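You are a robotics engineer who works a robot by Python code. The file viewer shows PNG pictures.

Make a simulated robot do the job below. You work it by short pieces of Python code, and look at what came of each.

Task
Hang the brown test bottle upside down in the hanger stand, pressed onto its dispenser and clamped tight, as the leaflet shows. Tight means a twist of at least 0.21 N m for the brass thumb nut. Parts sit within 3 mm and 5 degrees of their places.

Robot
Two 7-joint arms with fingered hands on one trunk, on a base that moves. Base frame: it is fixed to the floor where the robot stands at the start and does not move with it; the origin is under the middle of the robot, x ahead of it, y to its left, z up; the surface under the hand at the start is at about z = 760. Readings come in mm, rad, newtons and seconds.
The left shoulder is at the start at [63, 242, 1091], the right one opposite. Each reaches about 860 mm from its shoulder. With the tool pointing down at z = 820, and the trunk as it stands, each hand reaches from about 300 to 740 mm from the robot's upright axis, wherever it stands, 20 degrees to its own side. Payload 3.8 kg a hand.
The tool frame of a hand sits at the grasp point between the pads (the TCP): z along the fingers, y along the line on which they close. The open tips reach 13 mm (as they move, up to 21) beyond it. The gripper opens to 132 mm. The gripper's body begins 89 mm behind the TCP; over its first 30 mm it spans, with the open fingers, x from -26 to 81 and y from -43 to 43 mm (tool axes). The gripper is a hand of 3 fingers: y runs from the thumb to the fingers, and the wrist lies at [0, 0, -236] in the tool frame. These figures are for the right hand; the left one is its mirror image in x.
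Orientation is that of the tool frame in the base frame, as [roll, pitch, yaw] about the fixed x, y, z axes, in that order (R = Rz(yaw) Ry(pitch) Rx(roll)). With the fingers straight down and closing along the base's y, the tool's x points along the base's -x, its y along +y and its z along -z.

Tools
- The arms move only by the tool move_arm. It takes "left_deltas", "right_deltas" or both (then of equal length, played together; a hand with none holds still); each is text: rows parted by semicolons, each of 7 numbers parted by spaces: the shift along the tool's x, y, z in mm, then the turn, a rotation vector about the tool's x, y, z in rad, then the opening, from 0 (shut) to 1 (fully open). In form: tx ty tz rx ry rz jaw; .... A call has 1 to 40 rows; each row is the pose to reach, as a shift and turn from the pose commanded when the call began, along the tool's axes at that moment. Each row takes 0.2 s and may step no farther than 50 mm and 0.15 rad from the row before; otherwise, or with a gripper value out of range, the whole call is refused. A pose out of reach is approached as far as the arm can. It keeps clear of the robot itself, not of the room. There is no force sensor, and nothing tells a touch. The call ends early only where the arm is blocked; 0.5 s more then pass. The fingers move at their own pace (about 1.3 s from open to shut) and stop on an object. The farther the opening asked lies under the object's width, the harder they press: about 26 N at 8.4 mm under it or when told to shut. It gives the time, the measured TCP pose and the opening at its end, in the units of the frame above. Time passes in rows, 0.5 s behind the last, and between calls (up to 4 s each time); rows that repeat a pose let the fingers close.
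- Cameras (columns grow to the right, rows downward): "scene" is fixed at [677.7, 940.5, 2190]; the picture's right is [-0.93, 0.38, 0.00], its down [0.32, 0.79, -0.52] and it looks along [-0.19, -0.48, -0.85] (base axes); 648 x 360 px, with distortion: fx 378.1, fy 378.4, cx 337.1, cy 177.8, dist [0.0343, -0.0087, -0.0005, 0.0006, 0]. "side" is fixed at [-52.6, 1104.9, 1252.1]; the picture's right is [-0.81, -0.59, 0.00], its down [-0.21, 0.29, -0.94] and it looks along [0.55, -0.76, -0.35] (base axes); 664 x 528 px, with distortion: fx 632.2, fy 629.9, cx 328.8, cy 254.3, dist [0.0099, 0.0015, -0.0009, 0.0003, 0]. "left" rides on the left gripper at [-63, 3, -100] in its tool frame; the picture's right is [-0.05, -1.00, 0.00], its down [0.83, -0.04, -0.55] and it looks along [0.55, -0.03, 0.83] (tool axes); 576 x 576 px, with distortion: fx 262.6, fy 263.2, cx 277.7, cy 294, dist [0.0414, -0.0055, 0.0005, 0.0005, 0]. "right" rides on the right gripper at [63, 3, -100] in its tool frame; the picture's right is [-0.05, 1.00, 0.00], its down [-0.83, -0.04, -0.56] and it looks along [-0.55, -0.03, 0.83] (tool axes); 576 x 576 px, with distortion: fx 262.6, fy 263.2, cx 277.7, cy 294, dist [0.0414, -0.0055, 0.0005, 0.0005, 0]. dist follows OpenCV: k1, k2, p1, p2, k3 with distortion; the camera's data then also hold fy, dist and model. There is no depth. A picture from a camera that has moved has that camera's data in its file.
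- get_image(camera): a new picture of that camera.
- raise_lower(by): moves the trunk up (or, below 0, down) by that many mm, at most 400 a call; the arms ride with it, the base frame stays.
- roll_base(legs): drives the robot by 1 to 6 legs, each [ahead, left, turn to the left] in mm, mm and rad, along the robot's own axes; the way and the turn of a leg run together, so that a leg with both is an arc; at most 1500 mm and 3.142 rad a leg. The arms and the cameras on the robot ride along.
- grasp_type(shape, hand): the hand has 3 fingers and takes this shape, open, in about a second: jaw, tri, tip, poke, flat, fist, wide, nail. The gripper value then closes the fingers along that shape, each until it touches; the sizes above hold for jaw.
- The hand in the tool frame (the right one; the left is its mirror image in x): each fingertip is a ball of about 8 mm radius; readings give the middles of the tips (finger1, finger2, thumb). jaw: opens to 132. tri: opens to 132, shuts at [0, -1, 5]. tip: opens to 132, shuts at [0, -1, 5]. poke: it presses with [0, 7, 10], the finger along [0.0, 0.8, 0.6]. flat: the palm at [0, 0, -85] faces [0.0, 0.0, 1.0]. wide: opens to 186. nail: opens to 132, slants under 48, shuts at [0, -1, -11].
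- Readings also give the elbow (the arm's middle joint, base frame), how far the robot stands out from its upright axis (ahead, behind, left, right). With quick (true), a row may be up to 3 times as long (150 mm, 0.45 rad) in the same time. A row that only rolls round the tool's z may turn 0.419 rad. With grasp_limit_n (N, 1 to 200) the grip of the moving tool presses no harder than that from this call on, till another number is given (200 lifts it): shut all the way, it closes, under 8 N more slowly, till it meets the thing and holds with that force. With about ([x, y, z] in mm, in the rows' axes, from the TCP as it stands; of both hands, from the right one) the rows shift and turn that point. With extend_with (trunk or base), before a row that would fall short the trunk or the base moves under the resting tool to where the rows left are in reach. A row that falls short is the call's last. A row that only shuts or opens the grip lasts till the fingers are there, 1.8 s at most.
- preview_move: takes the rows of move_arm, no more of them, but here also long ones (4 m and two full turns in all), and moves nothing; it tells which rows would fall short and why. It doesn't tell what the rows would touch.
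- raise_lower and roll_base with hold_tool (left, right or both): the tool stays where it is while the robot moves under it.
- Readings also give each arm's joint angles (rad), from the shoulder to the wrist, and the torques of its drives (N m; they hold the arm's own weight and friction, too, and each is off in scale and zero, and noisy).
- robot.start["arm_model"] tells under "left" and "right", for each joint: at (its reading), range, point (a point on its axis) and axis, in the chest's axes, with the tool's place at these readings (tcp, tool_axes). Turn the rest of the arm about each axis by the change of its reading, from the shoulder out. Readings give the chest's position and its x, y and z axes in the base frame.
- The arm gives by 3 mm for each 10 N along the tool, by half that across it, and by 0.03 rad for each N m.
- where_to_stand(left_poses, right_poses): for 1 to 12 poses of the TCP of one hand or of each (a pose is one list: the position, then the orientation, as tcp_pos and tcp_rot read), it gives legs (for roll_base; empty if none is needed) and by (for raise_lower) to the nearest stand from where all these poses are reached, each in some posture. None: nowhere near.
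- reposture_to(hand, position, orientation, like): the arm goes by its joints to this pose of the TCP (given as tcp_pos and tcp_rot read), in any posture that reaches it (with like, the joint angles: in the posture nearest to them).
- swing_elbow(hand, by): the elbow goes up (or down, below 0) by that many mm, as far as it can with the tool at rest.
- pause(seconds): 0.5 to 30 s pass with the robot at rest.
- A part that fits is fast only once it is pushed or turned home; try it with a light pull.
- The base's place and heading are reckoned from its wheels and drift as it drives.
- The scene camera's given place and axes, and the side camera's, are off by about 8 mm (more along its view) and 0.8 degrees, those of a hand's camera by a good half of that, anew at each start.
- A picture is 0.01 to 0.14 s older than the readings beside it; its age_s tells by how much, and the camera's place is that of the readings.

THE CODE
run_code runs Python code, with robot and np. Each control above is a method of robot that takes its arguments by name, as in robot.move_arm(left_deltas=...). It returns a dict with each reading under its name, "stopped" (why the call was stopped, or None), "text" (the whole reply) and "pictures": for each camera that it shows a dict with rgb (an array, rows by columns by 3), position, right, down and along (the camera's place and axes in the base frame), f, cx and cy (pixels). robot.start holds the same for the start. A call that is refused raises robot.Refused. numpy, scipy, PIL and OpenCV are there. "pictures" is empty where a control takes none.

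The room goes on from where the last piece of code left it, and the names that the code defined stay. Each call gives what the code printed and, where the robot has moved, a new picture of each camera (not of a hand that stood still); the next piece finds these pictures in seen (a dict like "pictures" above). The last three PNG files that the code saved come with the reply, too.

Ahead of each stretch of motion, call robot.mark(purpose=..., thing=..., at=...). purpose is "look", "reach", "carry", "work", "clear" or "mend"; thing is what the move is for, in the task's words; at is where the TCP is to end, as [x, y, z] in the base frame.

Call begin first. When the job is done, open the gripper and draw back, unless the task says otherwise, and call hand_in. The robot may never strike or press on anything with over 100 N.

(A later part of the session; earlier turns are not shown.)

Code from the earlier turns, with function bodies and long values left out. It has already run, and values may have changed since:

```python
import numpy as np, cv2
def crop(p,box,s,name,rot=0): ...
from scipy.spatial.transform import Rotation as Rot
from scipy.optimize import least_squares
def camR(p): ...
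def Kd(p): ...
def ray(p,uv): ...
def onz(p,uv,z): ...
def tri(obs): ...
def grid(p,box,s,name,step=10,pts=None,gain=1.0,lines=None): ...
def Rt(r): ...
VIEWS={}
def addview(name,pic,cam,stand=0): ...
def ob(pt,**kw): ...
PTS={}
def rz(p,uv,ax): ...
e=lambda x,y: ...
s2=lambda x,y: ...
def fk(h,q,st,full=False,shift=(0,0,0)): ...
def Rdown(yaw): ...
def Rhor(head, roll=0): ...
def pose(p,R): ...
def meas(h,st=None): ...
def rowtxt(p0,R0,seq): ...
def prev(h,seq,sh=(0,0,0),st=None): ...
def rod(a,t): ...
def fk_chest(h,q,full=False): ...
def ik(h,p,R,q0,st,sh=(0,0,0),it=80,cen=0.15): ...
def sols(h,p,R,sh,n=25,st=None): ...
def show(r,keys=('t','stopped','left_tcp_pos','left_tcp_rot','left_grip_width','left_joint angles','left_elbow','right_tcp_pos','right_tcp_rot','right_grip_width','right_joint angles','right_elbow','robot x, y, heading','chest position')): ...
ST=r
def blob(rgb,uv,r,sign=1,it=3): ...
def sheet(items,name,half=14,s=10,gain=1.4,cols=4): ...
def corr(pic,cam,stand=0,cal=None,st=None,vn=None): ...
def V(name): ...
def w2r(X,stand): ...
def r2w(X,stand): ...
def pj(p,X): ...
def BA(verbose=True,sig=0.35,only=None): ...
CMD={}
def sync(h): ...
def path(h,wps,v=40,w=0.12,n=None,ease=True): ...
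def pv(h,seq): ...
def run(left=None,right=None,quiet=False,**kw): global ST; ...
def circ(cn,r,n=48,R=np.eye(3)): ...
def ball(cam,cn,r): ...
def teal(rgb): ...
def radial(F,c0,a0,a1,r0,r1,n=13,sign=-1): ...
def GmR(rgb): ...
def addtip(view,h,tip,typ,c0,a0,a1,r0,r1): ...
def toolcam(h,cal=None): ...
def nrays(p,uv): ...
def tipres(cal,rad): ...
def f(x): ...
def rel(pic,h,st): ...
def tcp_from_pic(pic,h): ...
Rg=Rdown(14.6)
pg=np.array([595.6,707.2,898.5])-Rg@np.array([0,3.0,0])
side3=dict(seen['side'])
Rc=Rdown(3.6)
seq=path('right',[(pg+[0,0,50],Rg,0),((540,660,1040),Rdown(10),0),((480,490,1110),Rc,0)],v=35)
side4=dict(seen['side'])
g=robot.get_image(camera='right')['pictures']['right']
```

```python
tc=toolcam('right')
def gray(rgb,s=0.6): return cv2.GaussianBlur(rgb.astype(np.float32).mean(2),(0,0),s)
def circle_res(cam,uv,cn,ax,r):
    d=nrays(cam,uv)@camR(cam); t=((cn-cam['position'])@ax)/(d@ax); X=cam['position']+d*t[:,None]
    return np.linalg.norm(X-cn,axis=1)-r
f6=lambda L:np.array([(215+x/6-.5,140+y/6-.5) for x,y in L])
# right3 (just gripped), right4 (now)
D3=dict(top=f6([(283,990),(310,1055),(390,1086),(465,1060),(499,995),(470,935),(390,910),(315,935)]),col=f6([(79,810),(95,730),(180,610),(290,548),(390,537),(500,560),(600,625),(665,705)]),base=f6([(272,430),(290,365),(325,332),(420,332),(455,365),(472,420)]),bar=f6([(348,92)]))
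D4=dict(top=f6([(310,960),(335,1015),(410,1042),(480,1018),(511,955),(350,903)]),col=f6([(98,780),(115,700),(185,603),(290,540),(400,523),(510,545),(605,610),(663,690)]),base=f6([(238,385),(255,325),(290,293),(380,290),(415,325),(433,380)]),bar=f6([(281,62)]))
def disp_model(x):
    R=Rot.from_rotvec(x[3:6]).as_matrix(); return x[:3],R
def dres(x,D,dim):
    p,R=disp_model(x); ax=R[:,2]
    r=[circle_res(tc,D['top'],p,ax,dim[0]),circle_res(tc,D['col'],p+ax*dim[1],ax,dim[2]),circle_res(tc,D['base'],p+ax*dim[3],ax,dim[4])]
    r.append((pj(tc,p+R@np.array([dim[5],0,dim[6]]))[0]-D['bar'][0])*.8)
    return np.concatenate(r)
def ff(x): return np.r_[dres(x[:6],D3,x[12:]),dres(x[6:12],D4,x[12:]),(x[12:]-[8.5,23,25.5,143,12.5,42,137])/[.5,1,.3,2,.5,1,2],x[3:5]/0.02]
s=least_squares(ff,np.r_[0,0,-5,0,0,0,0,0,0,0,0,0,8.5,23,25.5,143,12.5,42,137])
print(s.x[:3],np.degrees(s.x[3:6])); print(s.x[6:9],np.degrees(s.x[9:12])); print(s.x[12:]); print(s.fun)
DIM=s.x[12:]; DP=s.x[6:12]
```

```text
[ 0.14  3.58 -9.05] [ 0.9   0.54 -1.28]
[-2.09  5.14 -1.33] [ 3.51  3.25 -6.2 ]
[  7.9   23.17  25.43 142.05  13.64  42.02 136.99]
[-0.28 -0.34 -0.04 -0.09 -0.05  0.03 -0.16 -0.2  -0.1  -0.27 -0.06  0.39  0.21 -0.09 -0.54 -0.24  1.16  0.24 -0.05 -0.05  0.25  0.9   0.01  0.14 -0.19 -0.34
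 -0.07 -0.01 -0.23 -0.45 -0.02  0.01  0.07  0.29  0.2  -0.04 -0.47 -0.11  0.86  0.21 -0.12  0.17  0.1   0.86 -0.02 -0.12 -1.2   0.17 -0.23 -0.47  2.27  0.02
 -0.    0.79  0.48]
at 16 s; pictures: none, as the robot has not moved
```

```python
p3,R3=tcp_from_pic(VIEWS['right3']['pic'],'right'); print(p3)
top3=p3+R3@s.x[:3]; print('top when standing',top3)
Rd=Rot.from_rotvec(DP[3:]).as_matrix()
Rh=Rdown(14.6)@Rd.T      # hand orientation that stands it upright
print(np.degrees(Rot.from_matrix(Rh@Rdown(0).T).as_rotvec()))
tgt=np.array([594.,706.,top3[2]+0.3]); ph=tgt-Rh@DP[:3]; print(ph)
seq=path('right',[((545,660,1030),Rh,0),(ph+[0,0,45],Rh,0),(ph+[0,0,5],Rh,0)],v=35)
print(pv('right',seq))
robot.mark(purpose='mend',thing='dispenser',at=list(ph))
r=run(right=seq)
```

```text
[597.55 704.83 895.43]
top when standing [596.51 708.24 904.48]
[ 3.9  -2.78  8.39]
[592.75 700.72 903.02]
every row is in reach
right t 18.6 pos [592.7 700.8 908.5] err [-0.05  0.08  0.48] rot err(deg,base) [ 0.01  0.02 -0.01] grip 7.2 
  q [2.108, 0.654, -1.468, 1.401, 1.758, -1.4, -0.518] tau [14.42, 3.55, 6.44, -2.48, 0.06, 0.11, -0.11] elbow [447.0, 418.9, 1164.4] tips [[11.2, 5.3, 2.7], [-11.8, 14.6, 5.0], [-0.5, -9.9, 2.8]] chest [79.9, 681.4, 1098.2]
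at 19 s; pictures: scene, right, side
```

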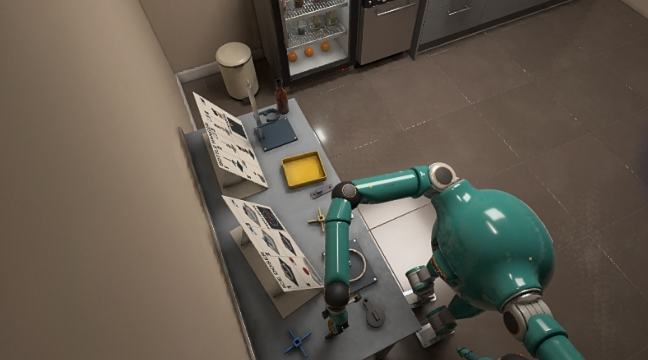

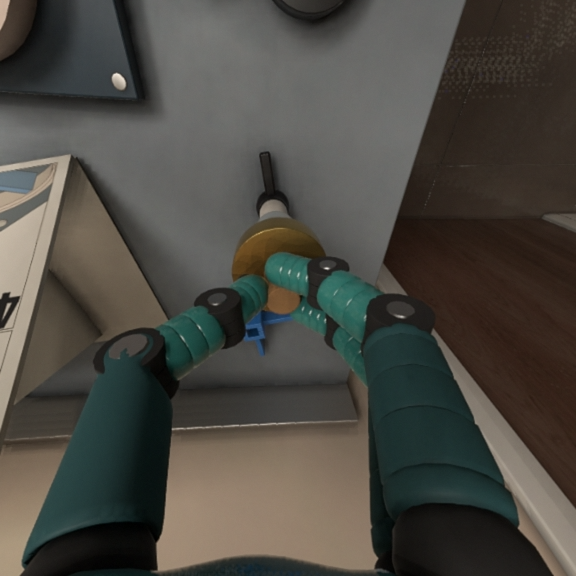

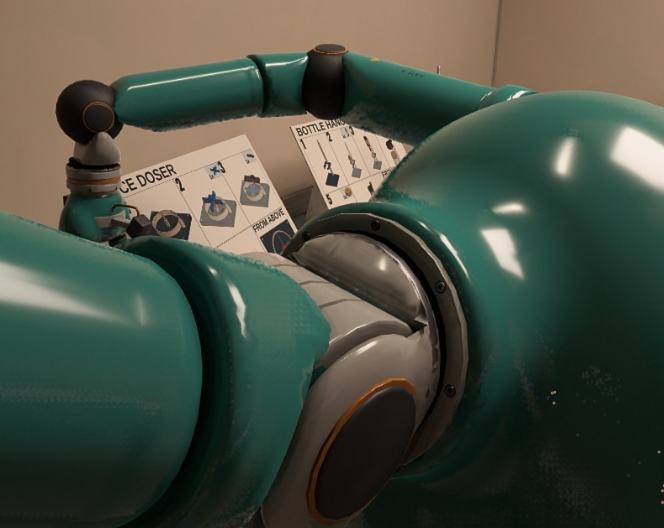

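```python
grid(seen['right'],(215,140,345,340),6,'a.png',gain=1.4,pts=np.vstack([D4[k] for k in D4]))
print(tcp_from_pic(seen['right'],'right')[0])
pd=ph+[0,0,-0.7]
r=run(right=[(ph+[0,0,2],Rh,0),(pd,Rh,0),(pd,Rh,0),(pd,Rh,0.1),(pd,Rh,0.2),(pd,Rh,0.35)]+[(np.array([594.,706.,900])-Rg@np.array([0,2.6,0]),Rg,0.55)])
```

```text
[592.55 700.49 908.05]
right t 21.5 pos [593.9 703.1 900.5] err [-0.76 -0.38  0.5 ] rot err(deg,base) [0.07 0.08 0.16] grip 71.7 
  q [2.108, 0.578, -1.478, 1.288, 1.773, -1.478, -0.67] tau [14.2, 4.07, 6.17, -1.98, 0.12, -0.14, -0.05] elbow [447.1, 442.3, 1160.0] tips [[11.5, 44.1, 4.8], [-11.7, 44.1, 5.7], [0.5, -45.8, 4.3]] chest [80.0, 681.6, 1098.2]
at 22 s; pictures: scene, right, side, a.png
```

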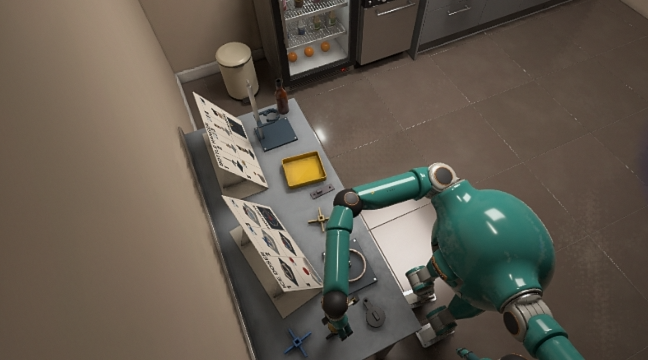

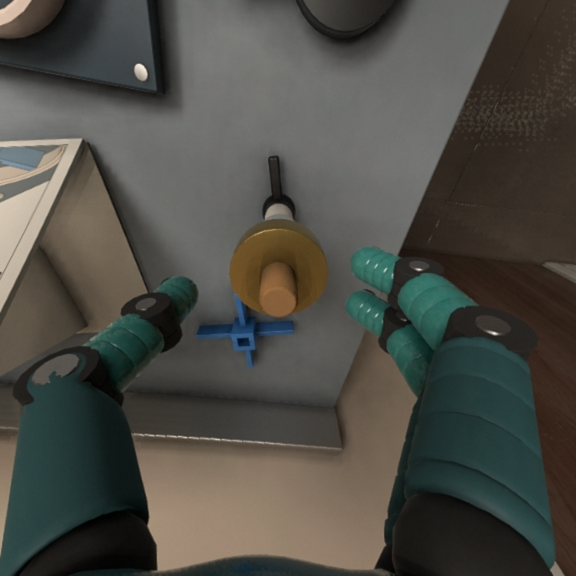

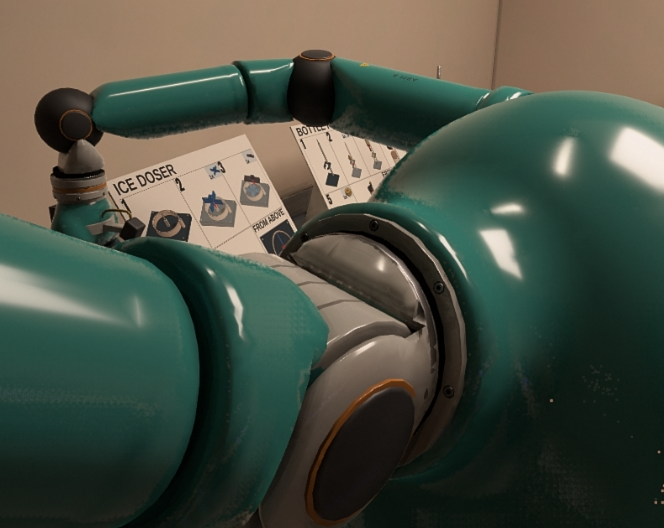

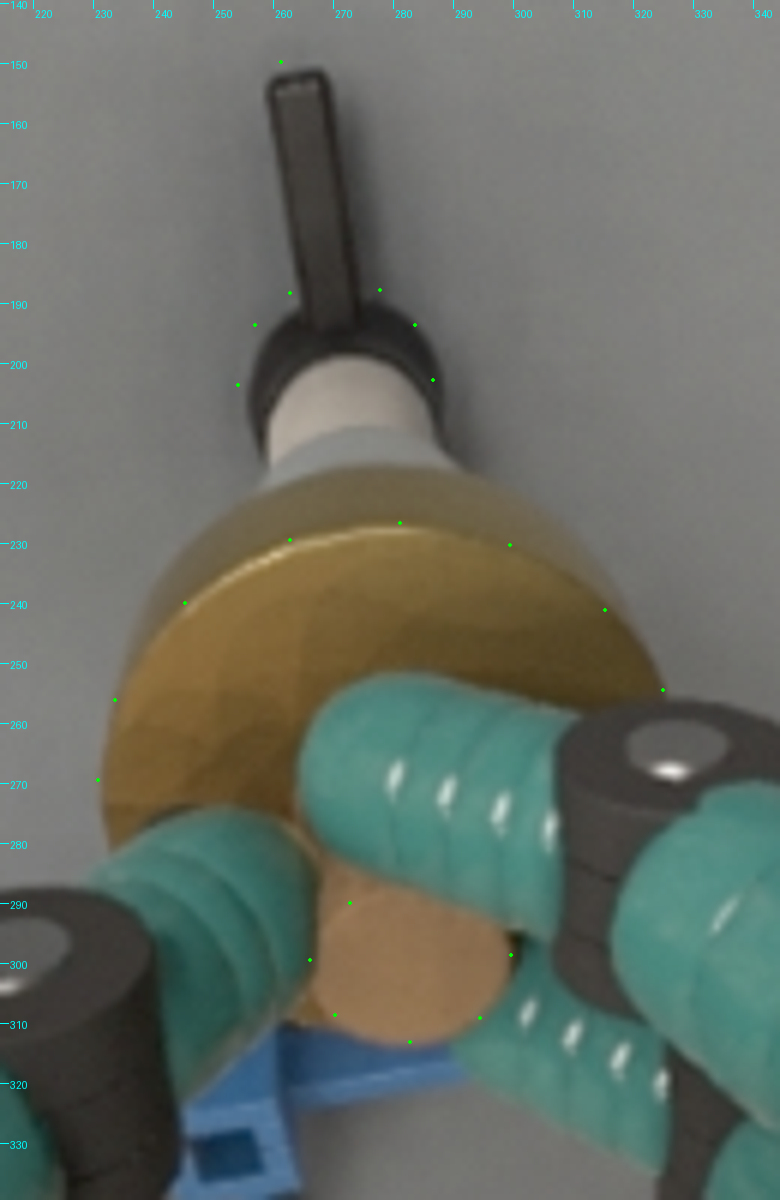

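```python
addview('right5',dict(seen['right']),'right',1); R5=seen['right']['rgb']
def RmB(rgb):
    f=rgb.astype(np.float32); return cv2.GaussianBlur(f[...,0]-f[...,2],(0,0),0.6)
G5=gray(R5)
col=np.vstack([radial(RmB(R5),(279,270),-15,50,40,54,6),radial(RmB(R5),(279,270),130,195,40,54,6)])
rim=radial(G5,(279,270),-130,-80,36,45,6)
top=radial(G5,(279,301),0,180,12,22,8)
grid(seen['right'],(215,140,345,340),6,'a.png',gain=1.4,pts=np.vstack([col,rim,top]))
p5,Rr5=tcp_from_pic(seen['right'],'right'); ax=Rr5.T@np.array([0,0,-1.]); print(p5,ax)
def f(x): return np.r_[circle_res(tc,np.vstack([col,rim]),x[:3],ax,x[3]),(x[3]-25.5)/.3]
s5=least_squares(f,[0,2,19,25.5],loss='soft_l1',f_scale=.3); print(s5.x,s5.fun, p5+Rr5@s5.x[:3])
```

```text
[593.96 704.67 899.46] [-0. -0.  1.]
[-0.94  2.91 18.85 25.5 ] [-0.06 -0.02  0.05  0.03 -0.08  0.01  0.21  0.04 -0.11 -0.07 -0.15 -0.05  0.1   0.07  0.21  0.03 -0.03 -0.15 -0.  ] [594.11 707.73 880.61]
at 22 s; pictures: a.png
```

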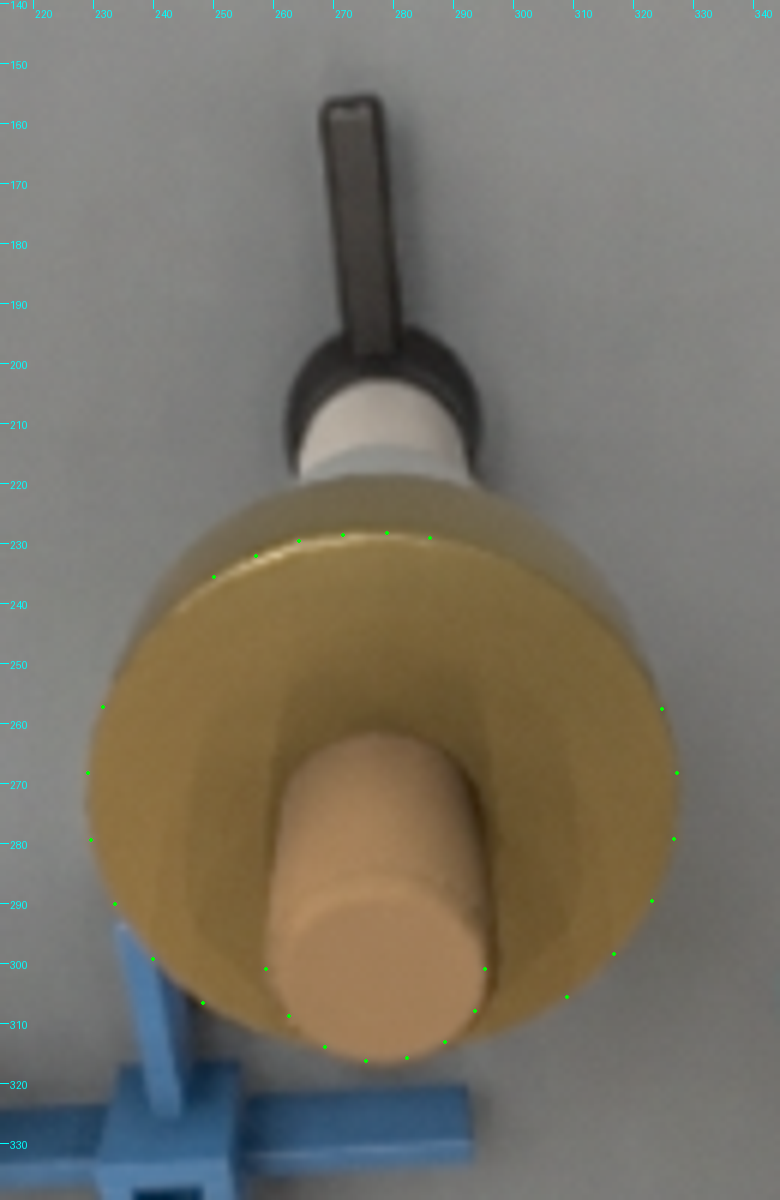

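```python
p0,R0=CMD['right']; pg2=p0+R0@np.array([-0.7,0.3,19.0])
robot.mark(purpose='reach',thing='dispenser',at=list(pg2))
r=run(right=[((p0+pg2)/2,R0,0.5),(pg2,R0,0.47),(pg2,R0,0.44),(pg2,R0,0.38),(pg2,R0,0.31),(pg2,R0,0.31)],grasp_limit_n=200)
```

```text
right t 23.8 pos [595.3 703.3 881.2] err [ 0.04 -0.65  0.2 ] rot err(deg,base) [0.07 0.08 0.16] grip 45.4 
  q [2.077, 0.565, -1.485, 1.286, 1.749, -1.452, -0.668] tau [15.01, 4.18, 6.22, -2.35, 0.14, -0.03, -0.08] elbow [449.3, 444.3, 1147.5] tips [[12.0, 30.3, 4.7], [-12.1, 31.3, 5.3], [0.0, -29.6, 2.6]] chest [80.1, 681.5, 1098.2]
at 24 s; pictures: scene, right, side
```

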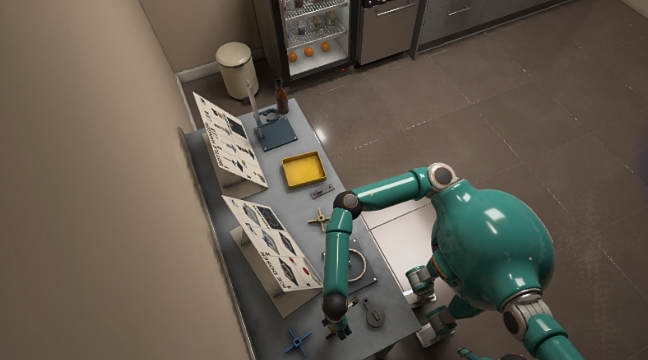

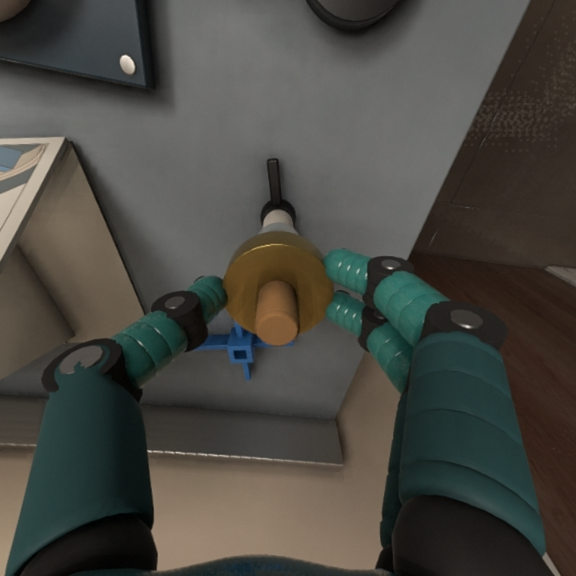

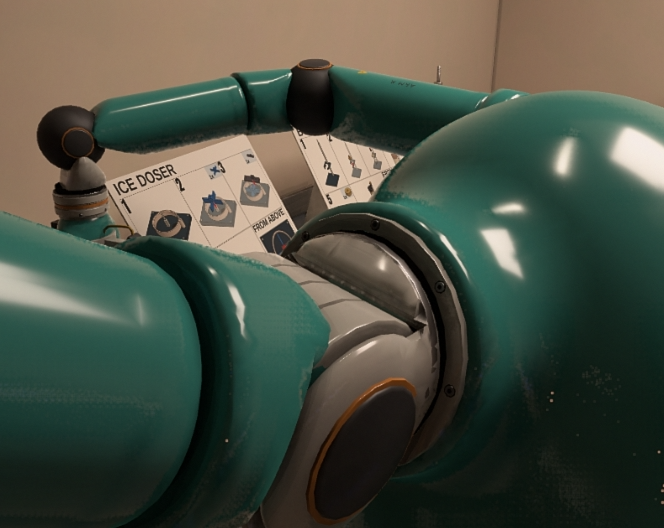

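```python
addview('right6',dict(seen['right']),'right',1)
robot.mark(purpose='carry',thing='dispenser',at=[480,490,1090])
r=run(right=path('right',[(pg2+[0,0,45],R0,0.31)],v=20))
g=robot.get_image(camera='right')['pictures']['right']
grid(VIEWS['right6']['pic'],(200,140,360,350),5,'a.png',gain=1.4)
grid(g,(200,140,360,350),5,'b.png',gain=1.4)
```

```text
right t 25.3 pos [595.  703.  926.4] err [-0.26 -0.95  0.4 ] rot err(deg,base) [ 0.21 -0.    0.16] grip 44.6 
  q [2.138, 0.583, -1.457, 1.272, 1.796, -1.517, -0.682] tau [14.81, 3.8, 6.34, -2.62, 0.17, -0.01, -0.1] elbow [445.9, 443.1, 1172.3] tips [[12.1, 31.2, 4.3], [-11.8, 31.8, 5.3], [-0.3, -30.5, 4.6]] chest [79.1, 680.4, 1099.8]
at 25 s; pictures: scene, right, side, a.png, b.png
```

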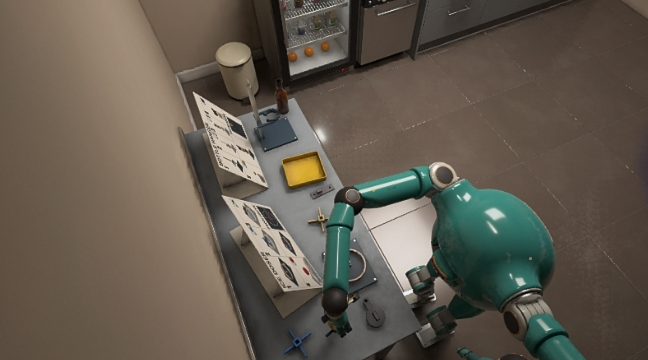

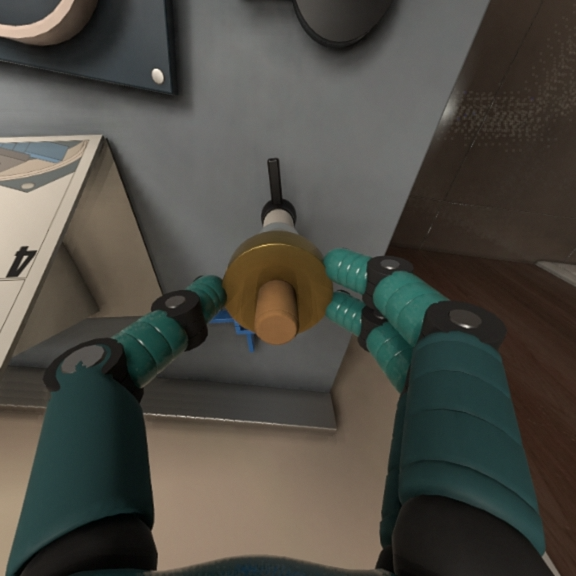

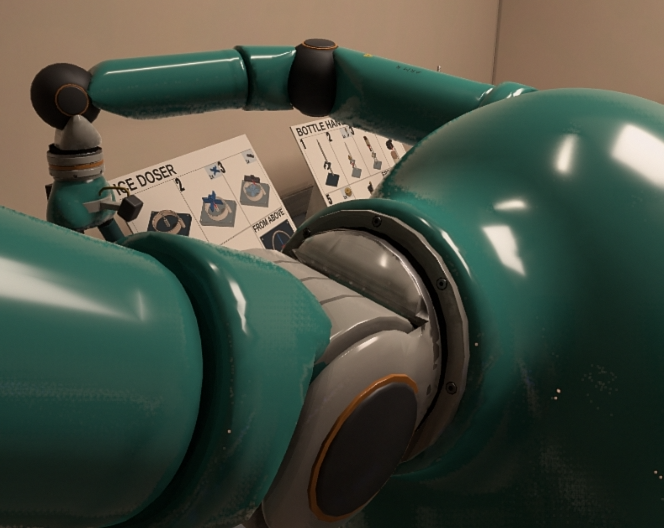

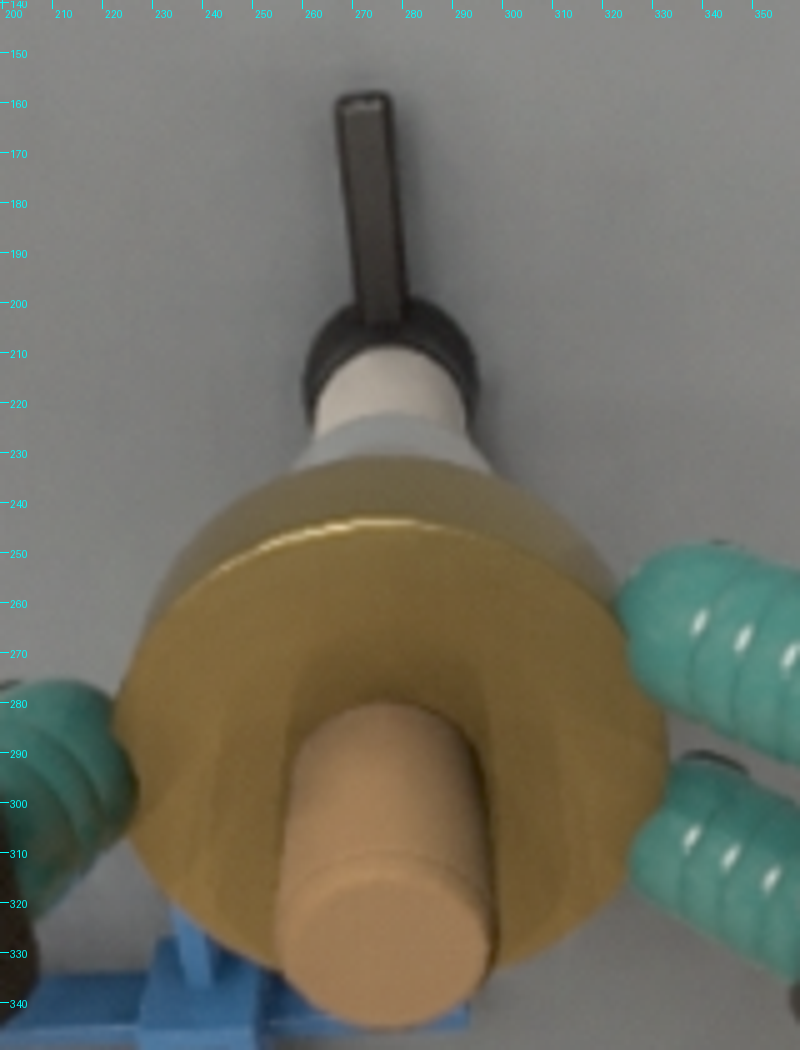

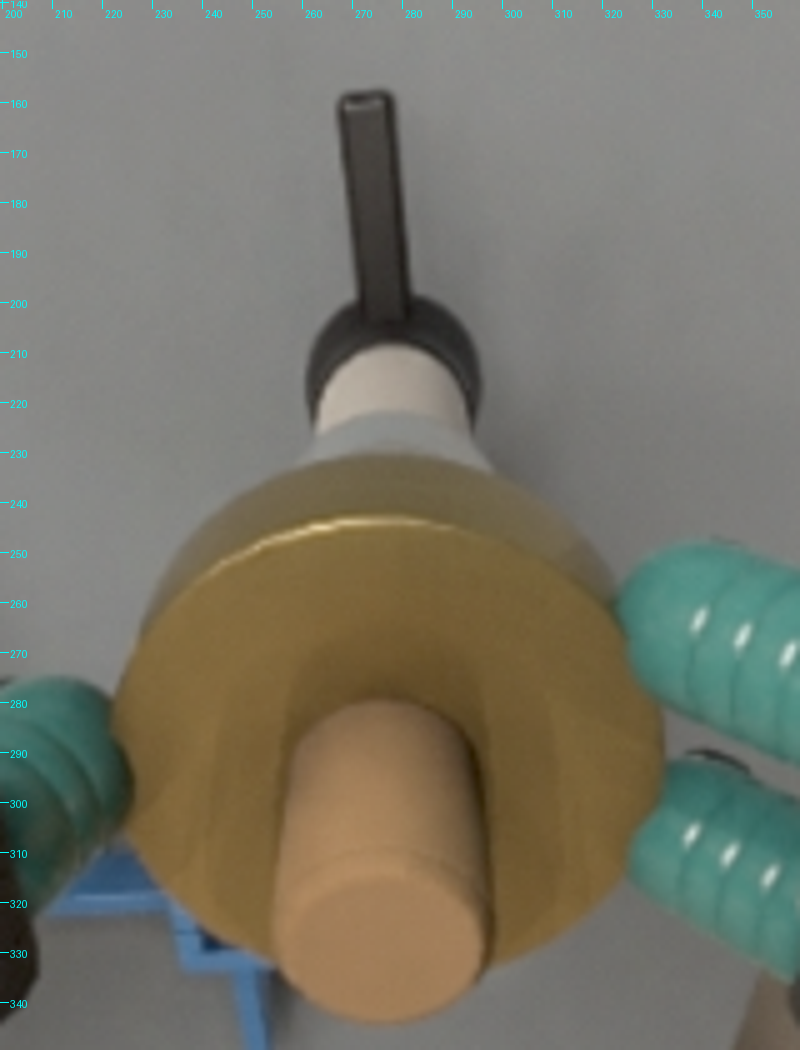

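```python
seq=path('right',[((555,665,1015),Rdown(11),0.31),((480,490,1100),Rc,0.31)],v=38)
r=run(right=seq)
fin=w2r(PTS['fin'],1); hole=w2r(PTS['clamphole'],1); yawc=np.degrees(np.arctan2(*(hole-fin)[[1,0]])); print(fin,hole,yawc)
pt=fin+[0,0,75]
qL,e,m,el=ik('left',pt,Rdown(yawc),[1.89,.77,-1.55,1.99,-1.66,1.31,-1.35],ST); print(qL,e,m,el)
q0=np.array(ST['left_joint angles'])
for a in np.linspace(0,1,9):
    T,Q,pp,_=fk('left',q0+(qL-q0)*a,ST,True); print(T.round(0),Q[:,2],pp[3].round(0))
```

```text
right t 28.0 pos [ 478.9  488.3 1099.7] err [-1.1 -1.7 -0.3] rot err(deg,base) [ 0.22 -0.22 -0.01] grip 44.4 
  q [2.325, 1.335, -1.293, 1.874, 2.084, -1.805, -0.496] tau [9.34, 0.9, 5.71, -4.25, 0.1, -0.07, -0.08] elbow [335.6, 239.2, 1250.9] tips [[12.1, 31.2, 4.3], [-11.8, 31.8, 5.3], [-0.3, -30.5, 4.6]] chest [79.0, 680.4, 1100.2]
[445.64 717.42 793.21] [455.81 655.1  779.54] -80.72991972648086
[ 2.07  0.84 -1.52  2.03 -1.46  1.34 -1.37] 0.0 0.4839284632488572 [ 427.64 1009.15 1168.3 ]
[ 341. 1005. 1148.] [ 0. -0. -1.] [ 152. 1198. 1255.]
[ 373. 1014. 1113.] [ 0.02 -0.15 -0.99] [ 163. 1219. 1209.]
[ 406. 1002. 1072.] [ 0.01 -0.27 -0.96] [ 190. 1227. 1165.]
[ 437.  966. 1032.] [-0.02 -0.34 -0.94] [ 231. 1221. 1130.]
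[459. 911. 995.] [-0.06 -0.37 -0.93] [ 279. 1200. 1108.]
[468. 847. 963.] [-0.1  -0.35 -0.93] [ 329. 1166. 1101.]
[464. 786. 932.] [-0.12 -0.27 -0.95] [ 374. 1121. 1110.]
[453. 740. 900.] [-0.09 -0.15 -0.98] [ 408. 1067. 1134.]
[446. 717. 868.] [-0. -0. -1.] [ 428. 1009. 1168.]
at 28 s; pictures: scene, right, side
```

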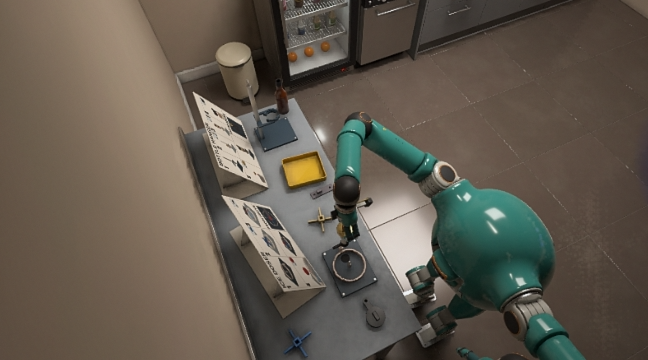

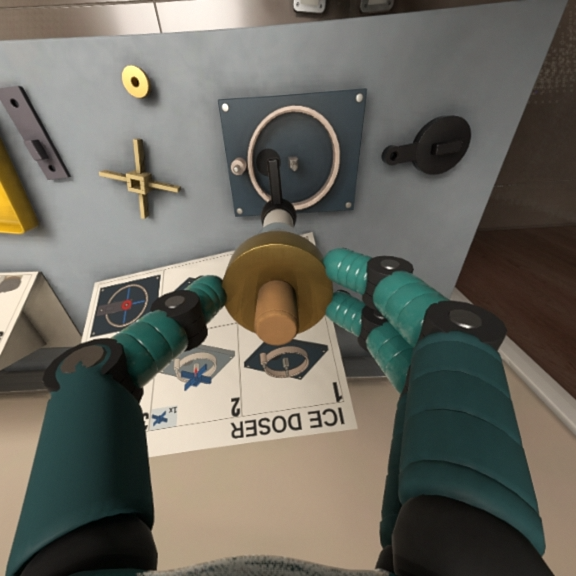

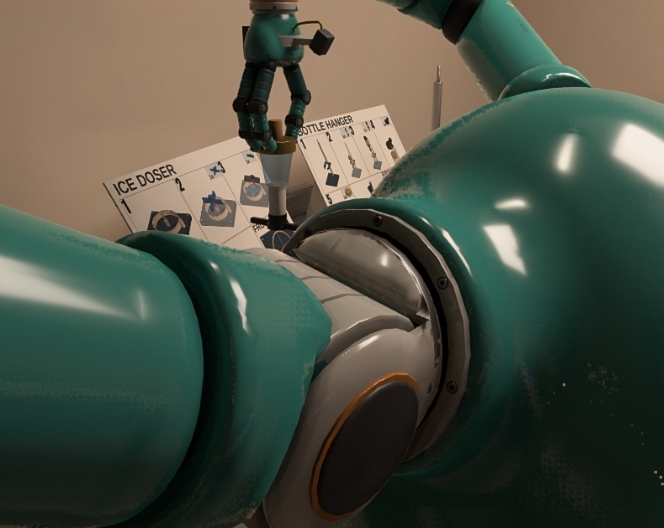

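```python
addview('right7',dict(seen['right']),'right',1); side7=dict(seen['side']); scene7=dict(seen['scene']); ST7=ST
def eul(R): return [float(a) for a in Rot.from_matrix(R).as_euler('xyz')]
pt=fin+[0,0,60]
robot.mark(purpose='reach',thing='clamp',at=[float(a) for a in fin])
r=robot.reposture_to(hand='left',position=[float(a) for a in pt],orientation=eul(Rdown(yawc)),like=[float(a) for a in qL])
ST=r; CMD['left']=(pt,Rdown(yawc)); show(r)
```

```text
t 32.2
stopped None
left_tcp_pos [444.3, 716.5, 853.4]
left_tcp_rot [3.14, 0.0, 1.732]
left_grip_width 131.8
left_joint angles [1.995, 0.819, -1.494, 2.028, -1.527, 1.365, -1.356]
left_elbow [430.1, 1011.3, 1149.3]
right_tcp_pos [478.8, 489.3, 1098.7]
right_tcp_rot [3.141, 0.001, -3.081]
right_grip_width 44.4
right_joint angles [2.306, 1.33, -1.283, 1.874, 2.079, -1.806, -0.494]
right_elbow [334.0, 241.0, 1254.2]
robot x, y, heading [51.7, 679.9, 0.008]
chest position [79.4, 680.7, 1102.8]
at 32 s; pictures: scene, left, side
```

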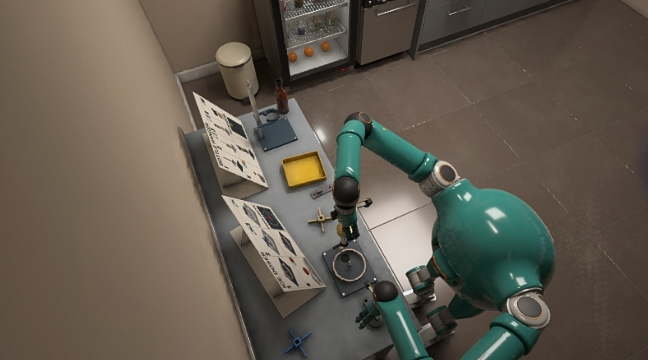

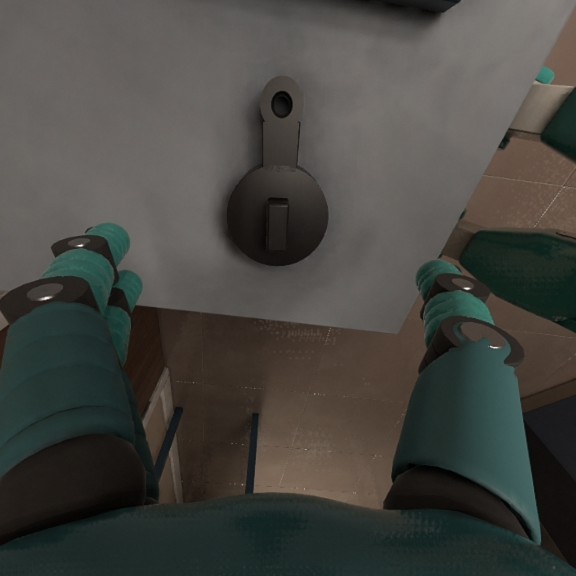

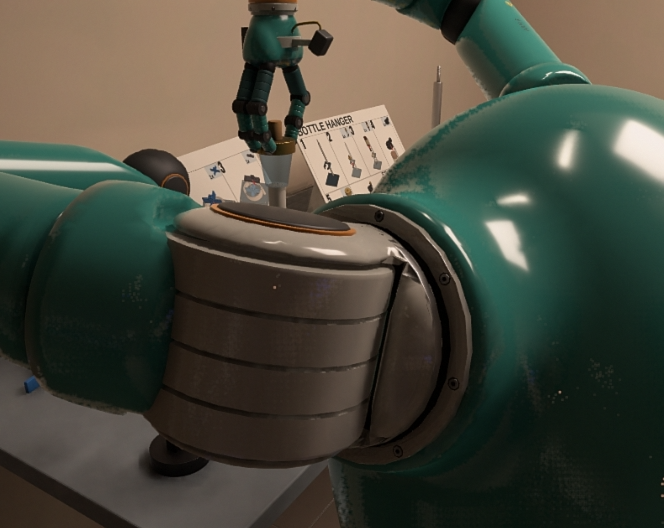

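```python
addview('left2',dict(seen['left']),'left',1); L2=seen['left']['rgb']
R7=VIEWS['right7']['pic']['rgb']; it=[]
for n,rr,sg in [('I1',7,1),('I2',7,1),('I3',4,1),('I4',4,1),('nut',5,-1),('cross',4,-1),('clamphole',5,-1)]:
    u=blob(R7,pj(V('right7'),PTS[n])[0],rr,sg); it.append((n,R7,u)); print(n,u,pj(V('right7'),PTS[n])[0])
sheet(it,'b.png'); it7=it
v=V('left2')
grid(seen['left'],(210,65,345,280),6,'a.png',gain=1.8,pts=pj(v,[PTS['fin'],PTS['clamphole']]))
```

```text
I1 [224.66 106.8 ] [225.07 107.27]
I2 [358.41  97.12] [359.31  97.83]
I3 [347.65 204.41] [348.46 204.92]
I4 [239.07 210.27] [239.35 211.05]
nut [134.62  81.57] [134.99  81.84]
cross [134.47 182.92] [134.8  183.55]
clamphole [393.76 155.56] [394.36 156.1 ]
at 32 s; pictures: b.png, a.png
```

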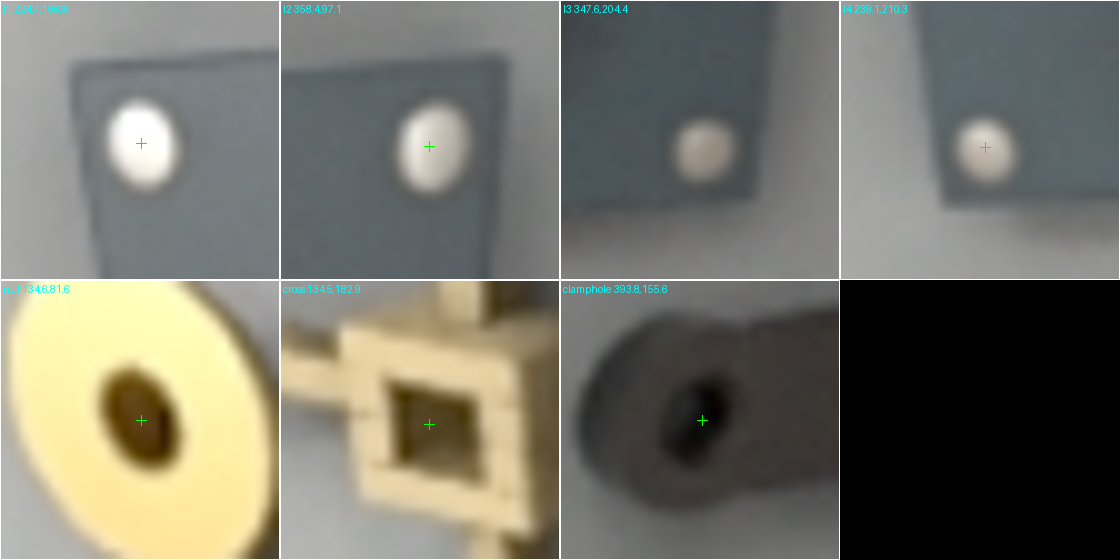

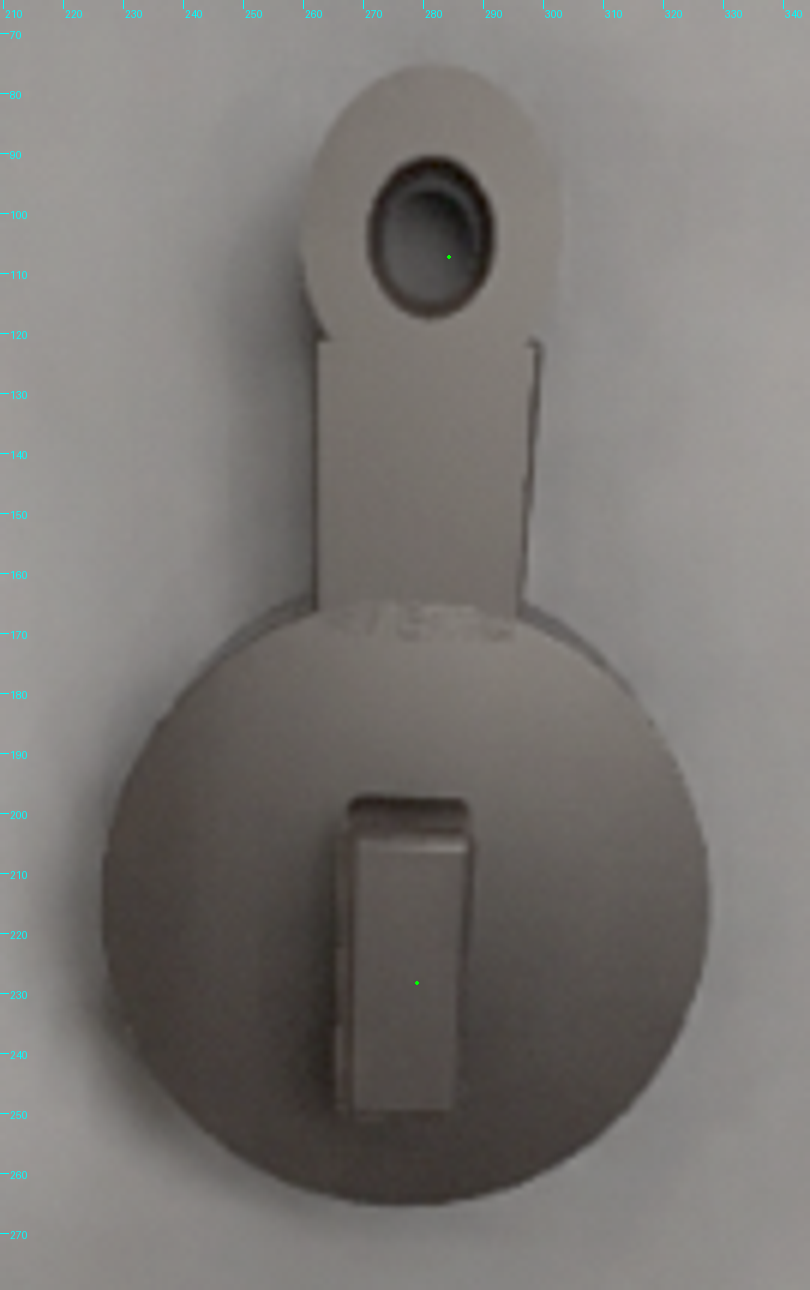

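```python
for n,_,u in it7:
    if n not in('cross','clamphole'): ob(n,right7=u)
ob('cross',right7=(135.0,183.6)); ob('clamphole',right7=(393.3,155.4),left2=(281.4,104.3)); ob('fin',left2=(276.6,227.4))
ob('I3',right6=blob(VIEWS['right6']['pic']['rgb'],(127,64),13,1),right5=blob(R5,(140,72),12,1)); ob('blue',right6=(240.2,354.3),right5=(243.0,341.6))
BA(only=['fin','clamphole','I3','blue','nut'])
tl=toolcam('left'); tc=toolcam('right')
p2,Rl2=tcp_from_pic(VIEWS['left2']['pic'],'left'); print(p2,CMD['left'][0])
v=corr(VIEWS['left2']['pic'],'left'); zt=PTS['clamphole'][2]; zf=PTS['fin'][2]
T=lambda uv,z:Rl2.T@(onz(v,uv,z)-p2)
print('hole',T((281.4,104.3),zt),'hole edges',T((270.6,104.3),zt),T((292.3,104.3),zt),T((281.4,90.3),zt),T((281.4,117.6),zt))
print('fin',[T(q,zf) for q in[(266.5,203.3),(288.3,203.5),(286,250),(265,250)]])
G=gray(L2); e=np.vstack([radial(G,(277,215),-25,205,44,56,16,1)])
X=np.array([T(q,zt) for q in e]); sc_=least_squares(lambda x:np.linalg.norm(X[:,:2]-x[:2],axis=1)-x[2],[0,0,34],loss='soft_l1'); print(sc_.x,X[:,2].mean(),sc_.fun)
```

```text
scene [ 1.93  0.23 -4.87] [ 0.66 -0.52 -0.53] sd [4.29 4.16 3.47] [0.15 0.16 0.17]
side [0.64 3.69 0.19] [-0.2  0.1  0.1] sd [2.56 2.35 2.55] [0.14 0.12 0.13]
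left [ 0.26  5.71 -1.59] [ 0.06 -0.33  0.24] sd [0.53 0.49 0.56] [0.17 0.14 0.13]
right [ 3.09 -3.2  -2.14] [ 0.09 -0.14 -0.26] sd [0.34 0.34 0.53] [0.12 0.11 0.11]
stand 1 [-0.98 -4.22] 0.0031405200230765792
 vn right0 [ 0.02 -0.24  0.35] [ 0.12 -0.   -0.03]
 vn left0 [ 0.05 -0.07  0.04] [ 0.01 -0.02  0.08]
 vn right1 [-0.11  0.1  -0.1 ] [ 0.01 -0.05 -0.06]
 vn left1 [-0.19 -0.2   0.02] [ 0.06 -0.03 -0.11]
 vn right2 [-0.11  0.22  0.25] [-0.04  0.05 -0.13]
 vn right5 [-0.3   0.14  0.11] [-0.08 -0.12  0.15]
 vn right6 [ 0.01 -0.21 -0.57] [ 0.05 -0.01 -0.01]
 vn right7 [ 0.12  0.45 -0.26] [-0.08  0.01  0.04]
 vn left2 [0.49 0.14 0.28] [-0.03  0.05  0.02]
I3 [523.17 598.11 776.77] sd [1.51 1.5  1.03] side0:0.3 scene0:0.2 right1:0.1 right2:0.2 right7:0.2 right6:0.1 right5:0.2
blue [732.26 692.26 790.3 ] sd [1.99 1.86 1.31] side0:0.1 scene0:0.1 right1:0.1 right2:0.4 right6:0.1 right5:0.6
clamphole [455.91 650.21 778.04] sd [1.56 1.56 1.12] side0:0.4 scene0:0.2 right1:0.1 left1:0.3 right7:0.1 left2:0.1
fin [445.45 713.28 792.48] sd [1.67 1.69 0.94] left1:0.3 right1:0.3 side0:0.4 scene0:0.2 left2:0.1
nut [380.91 309.69 776.04] sd [1.18 1.13 1.19] right0:0.1 left0:0.2 side0:0.1 scene0:0.3 right1:0.2 right7:0.1
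[445.64 717.65 854.35] [445.64 717.42 853.21]
hole [-64.54   1.56  76.36] hole edges [-64.27   7.52  76.37] [-64.8   -4.45  76.34] [-70.47   1.89  76.36] [-58.62   1.23  76.35]
fin [array([-15.31,   8.18,  61.9 ]), array([-15.83,  -5.26,  61.87]), array([15.01, -5.83, 61.85]), array([15.71,  8.52, 61.88])]
[-0.25  1.24 35.21] 76.30225176699521 [ 0.06  0.23 -0.01 -0.15 -0.01 -0.02 -0.02 -0.03 -0.04 -0.05 -0.24  0.04  2.65 -0.23 -0.29 -0.2 ]
at 32 s; pictures: none, as the robot has not moved
```

```python
p0,R0=CMD['left']; pc=p0+R0@np.array([-0.25,0.7,77.2]); print(pc)
seq=path('left',[(pc+[0,0,25],R0,0.72),(pc,R0,0.64)],v=22)
seq+=[(pc,R0,0.56),(pc,R0,0.5),(pc,R0,0.455),(pc,R0,0.455)]
r=run(left=seq)
```

```text
[446.37 717.29 776.01]
left t 35.5 pos [445.5 717.4 774.6] err [-0.87  0.11 -1.41] rot err(deg,base) [-0.1  -0.11  0.02] grip 62.6 
  q [1.878, 0.75, -1.599, 1.977, -1.695, 1.264, -1.335] tau [17.22, 4.68, 9.17, 0.79, 0.01, -0.14, -0.11] elbow [439.3, 1000.5, 1103.5] tips [[-12.5, 38.9, 4.1], [12.6, 38.6, 5.7], [0.1, -40.4, 4.8]] chest [79.3, 680.7, 1103.0]
at 35 s; pictures: scene, left, side
```

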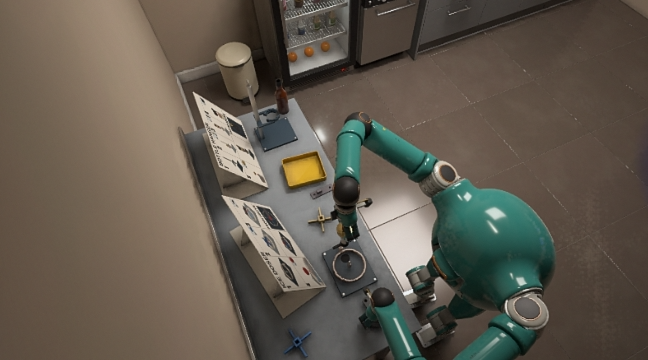

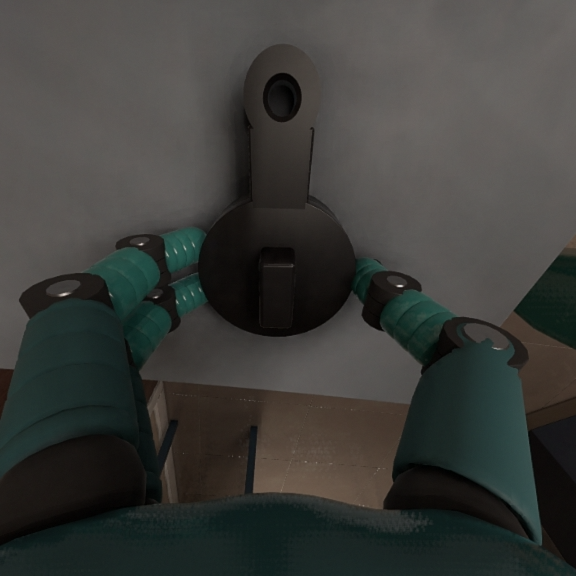

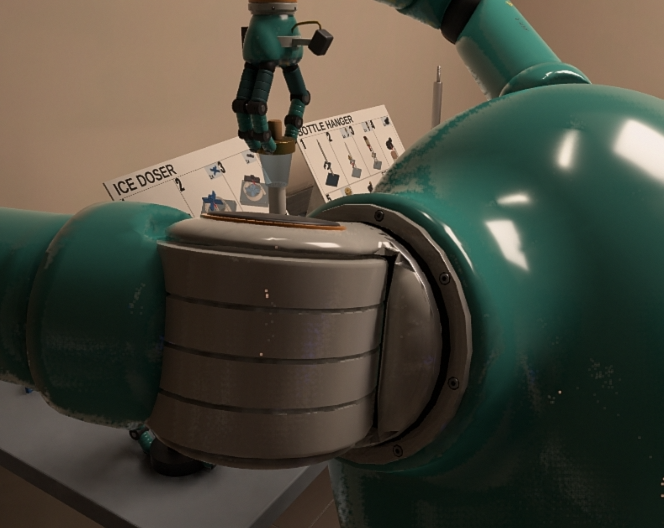

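```python
addview('left3',dict(seen['left']),'left',1)
def Rz(d): return Rot.from_euler('z',d,degrees=True).as_matrix()
def virt(x0,y0,hd):
    Z=Rz(hd); return {'chest position':Z@np.array([28.,0,1101])+[x0,y0,0],'chest axes':(Z@np.array(robot.start['chest axes']).T).T}
FK=np.array([544,-229.]); STUD=np.array([609,-225.]); BOT=np.array([462,-362.]); NUT=np.array([381,310.])
def P3(a,z): return np.array([a[0],a[1],z],float)
def evalstand(x0,y0,hd,hb=60,hp=60):
    st=virt(x0,y0,hd); out=[]
    for nm,h,p,R,q in [('fH','right',P3(FK,1070),Rdown(3.6),[2.45,.64,-1.47,1.32,2.07,-1.67,-.42]),('bp','right',P3(BOT,850),Rhor(hb),[.18,.83,-.28,2.18,-.99,.39,.09]),('bl','right',P3(FK,1020),Rhor(hp,180),[.92,.79,-.52,2.27,-2.44,.51,-1.25]),
        ('cl','left',P3(FK,1160),Rdown(3.6),[2.57,.79,-1.51,1.3,-.98,1.78,-.41]),('np','left',P3(NUT,775),Rdown(0),[1.48,2.04,-1.75,1.84,-1.32,.88,-1.55]),('nl','left',P3(STUD,1160),Rdown(0),[2.51,.66,-1.55,.98,-1.05,1.81,-.69])]:
        q,e,m,el=ik(h,p,R,q,st); out.append(f'{nm}:{m:.2f}'+('' if e<1 else f'!{e:.0f}')+f'(q4 {q[3]:.2f})')
    return ' '.join(out)
for x0,y0,hd in [(60,-260,0),(60,-200,0),(100,-200,0),(100,-150,0),(100,-120,-10),(100,-100,-20),(60,-150,-15),(130,-50,-25)]:
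    print((x0,y0,hd),evalstand(x0,y0,hd))
for hb in (30,45,75,90): print(hb,evalstand(80,-200,0,hb,hb))
```

```text
(60, -260, 0) fH:0.33(q4 1.34) bp:0.34(q4 2.17) bl:0.25(q4 2.26) cl:0.22(q4 1.26) np:0.53(q4 1.83) nl:0.18(q4 0.89)
(60, -200, 0) fH:0.34(q4 1.49) bp:0.41(q4 2.10) bl:0.23(q4 2.28) cl:0.22(q4 1.09) np:0.49(q4 2.02) nl:0.13(q4 0.62)
(100, -200, 0) fH:0.35(q4 1.66) bp:0.33(q4 2.19) bl:0.10(q4 2.42) cl:0.24(q4 1.29) np:0.39(q4 2.12) nl:0.20(q4 0.96)
(100, -150, 0) fH:0.35(q4 1.75) bp:0.41(q4 2.10) bl:0.11(q4 2.40) cl:0.23(q4 1.11) np:0.25(q4 2.26) nl:0.16(q4 0.72)
(100, -120, -10) fH:0.35(q4 1.61) bp:0.55(q4 1.97) bl:0.24(q4 2.27) cl:0.23(q4 1.23) np:0.12(q4 2.40) nl:0.19(q4 0.93)
(100, -100, -20) fH:0.34(q4 1.44) bp:0.69(q4 1.82) bl:0.40(q4 2.11) cl:0.23(q4 1.37) np:0.04(q4 2.47) nl:0.20(q4 1.13)
(60, -150, -15) fH:0.32(q4 1.26) bp:0.64(q4 1.87) bl:0.44(q4 2.07) cl:0.22(q4 1.29) np:0.25(q4 2.24) nl:0.18(q4 0.98)
(130, -50, -25) fH:0.35(q4 1.53) bp:0.80(q4 1.71) bl:0.44(q4 2.07) cl:0.24(q4 1.37) np:0.00!119(q4 2.51) nl:0.21(q4 1.17)
30 fH:0.34(q4 1.58) bp:0.11(q4 2.40) bl:0.00!54(q4 2.51) cl:0.23(q4 1.20) np:0.44(q4 2.07) nl:0.17(q4 0.81)
45 fH:0.34(q4 1.58) bp:0.22(q4 2.29) bl:0.01(q4 2.50) cl:0.23(q4 1.20) np:0.44(q4 2.07) nl:0.17(q4 0.81)
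75 fH:0.34(q4 1.58) bp:0.54(q4 1.97) bl:0.34(q4 2.18) cl:0.23(q4 1.20) np:0.44(q4 2.07) nl:0.17(q4 0.81)
90 fH:0.34(q4 1.58) bp:0.73(q4 1.78) bl:0.39(q4 1.94) cl:0.23(q4 1.20) np:0.44(q4 2.07) nl:0.17(q4 0.81)
at 35 s; pictures: none, as the robot has not moved
```

```python
def tocur(p,R,x0,y0,hd):
    b=ST['robot x, y, heading']; Z=Rz(np.degrees(b[2])-hd)
    return pose(Z@(np.array(p,float)-[x0,y0,0])+[b[0],b[1],0],Z@R)
for cand in [(60,-190,-13),(70,-170,-15),(50,-220,-10)]:
    print(cand,evalstand(*cand,55,55))
    Lp=[(P3(FK,1170),Rdown(3.6)),(P3(FK,1105),Rdown(3.6)),(P3(NUT,775),Rdown(0)),(P3(STUD,1170),Rdown(0)),(P3(STUD,1125),Rdown(90)),(P3(STUD,1125),Rdown(-90))]
    Rp=[(P3(FK,1070),Rdown(3.6)),(P3(FK,910),Rdown(3.6)),(P3(BOT,850),Rhor(55)),(P3(BOT,850)-Rhor(55)[:,2]*80,Rhor(55)),(P3(FK,1070),Rhor(55,180)),(P3(FK,1010),Rhor(55,180)),(P3(FK,1010)-Rhor(55)[:,2]*80,Rhor(55,180))]
    print(robot.where_to_stand(left_poses=[tocur(*a,*cand) for a in Lp],right_poses=[tocur(*a,*cand) for a in Rp])['text'].replace('\n',' '))
```

```text
(60, -190, -13) fH:0.32(q4 1.22) bp:0.49(q4 2.02) bl:0.36(q4 2.15) cl:0.21(q4 1.36) np:0.27(q4 2.12) nl:0.19(q4 1.06)
legs: None by: None
(70, -170, -15) fH:0.32(q4 1.28) bp:0.51(q4 2.00) bl:0.35(q4 2.16) cl:0.22(q4 1.39) np:0.23(q4 2.20) nl:0.19(q4 1.11)
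legs: None by: None
(50, -220, -10) fH:0.31(q4 1.16) bp:0.45(q4 2.06) bl:0.36(q4 2.15) cl:0.21(q4 1.34) np:0.34(q4 1.99) nl:0.18(q4 1.01)
legs: None by: None
at 35 s; pictures: scene, side
```

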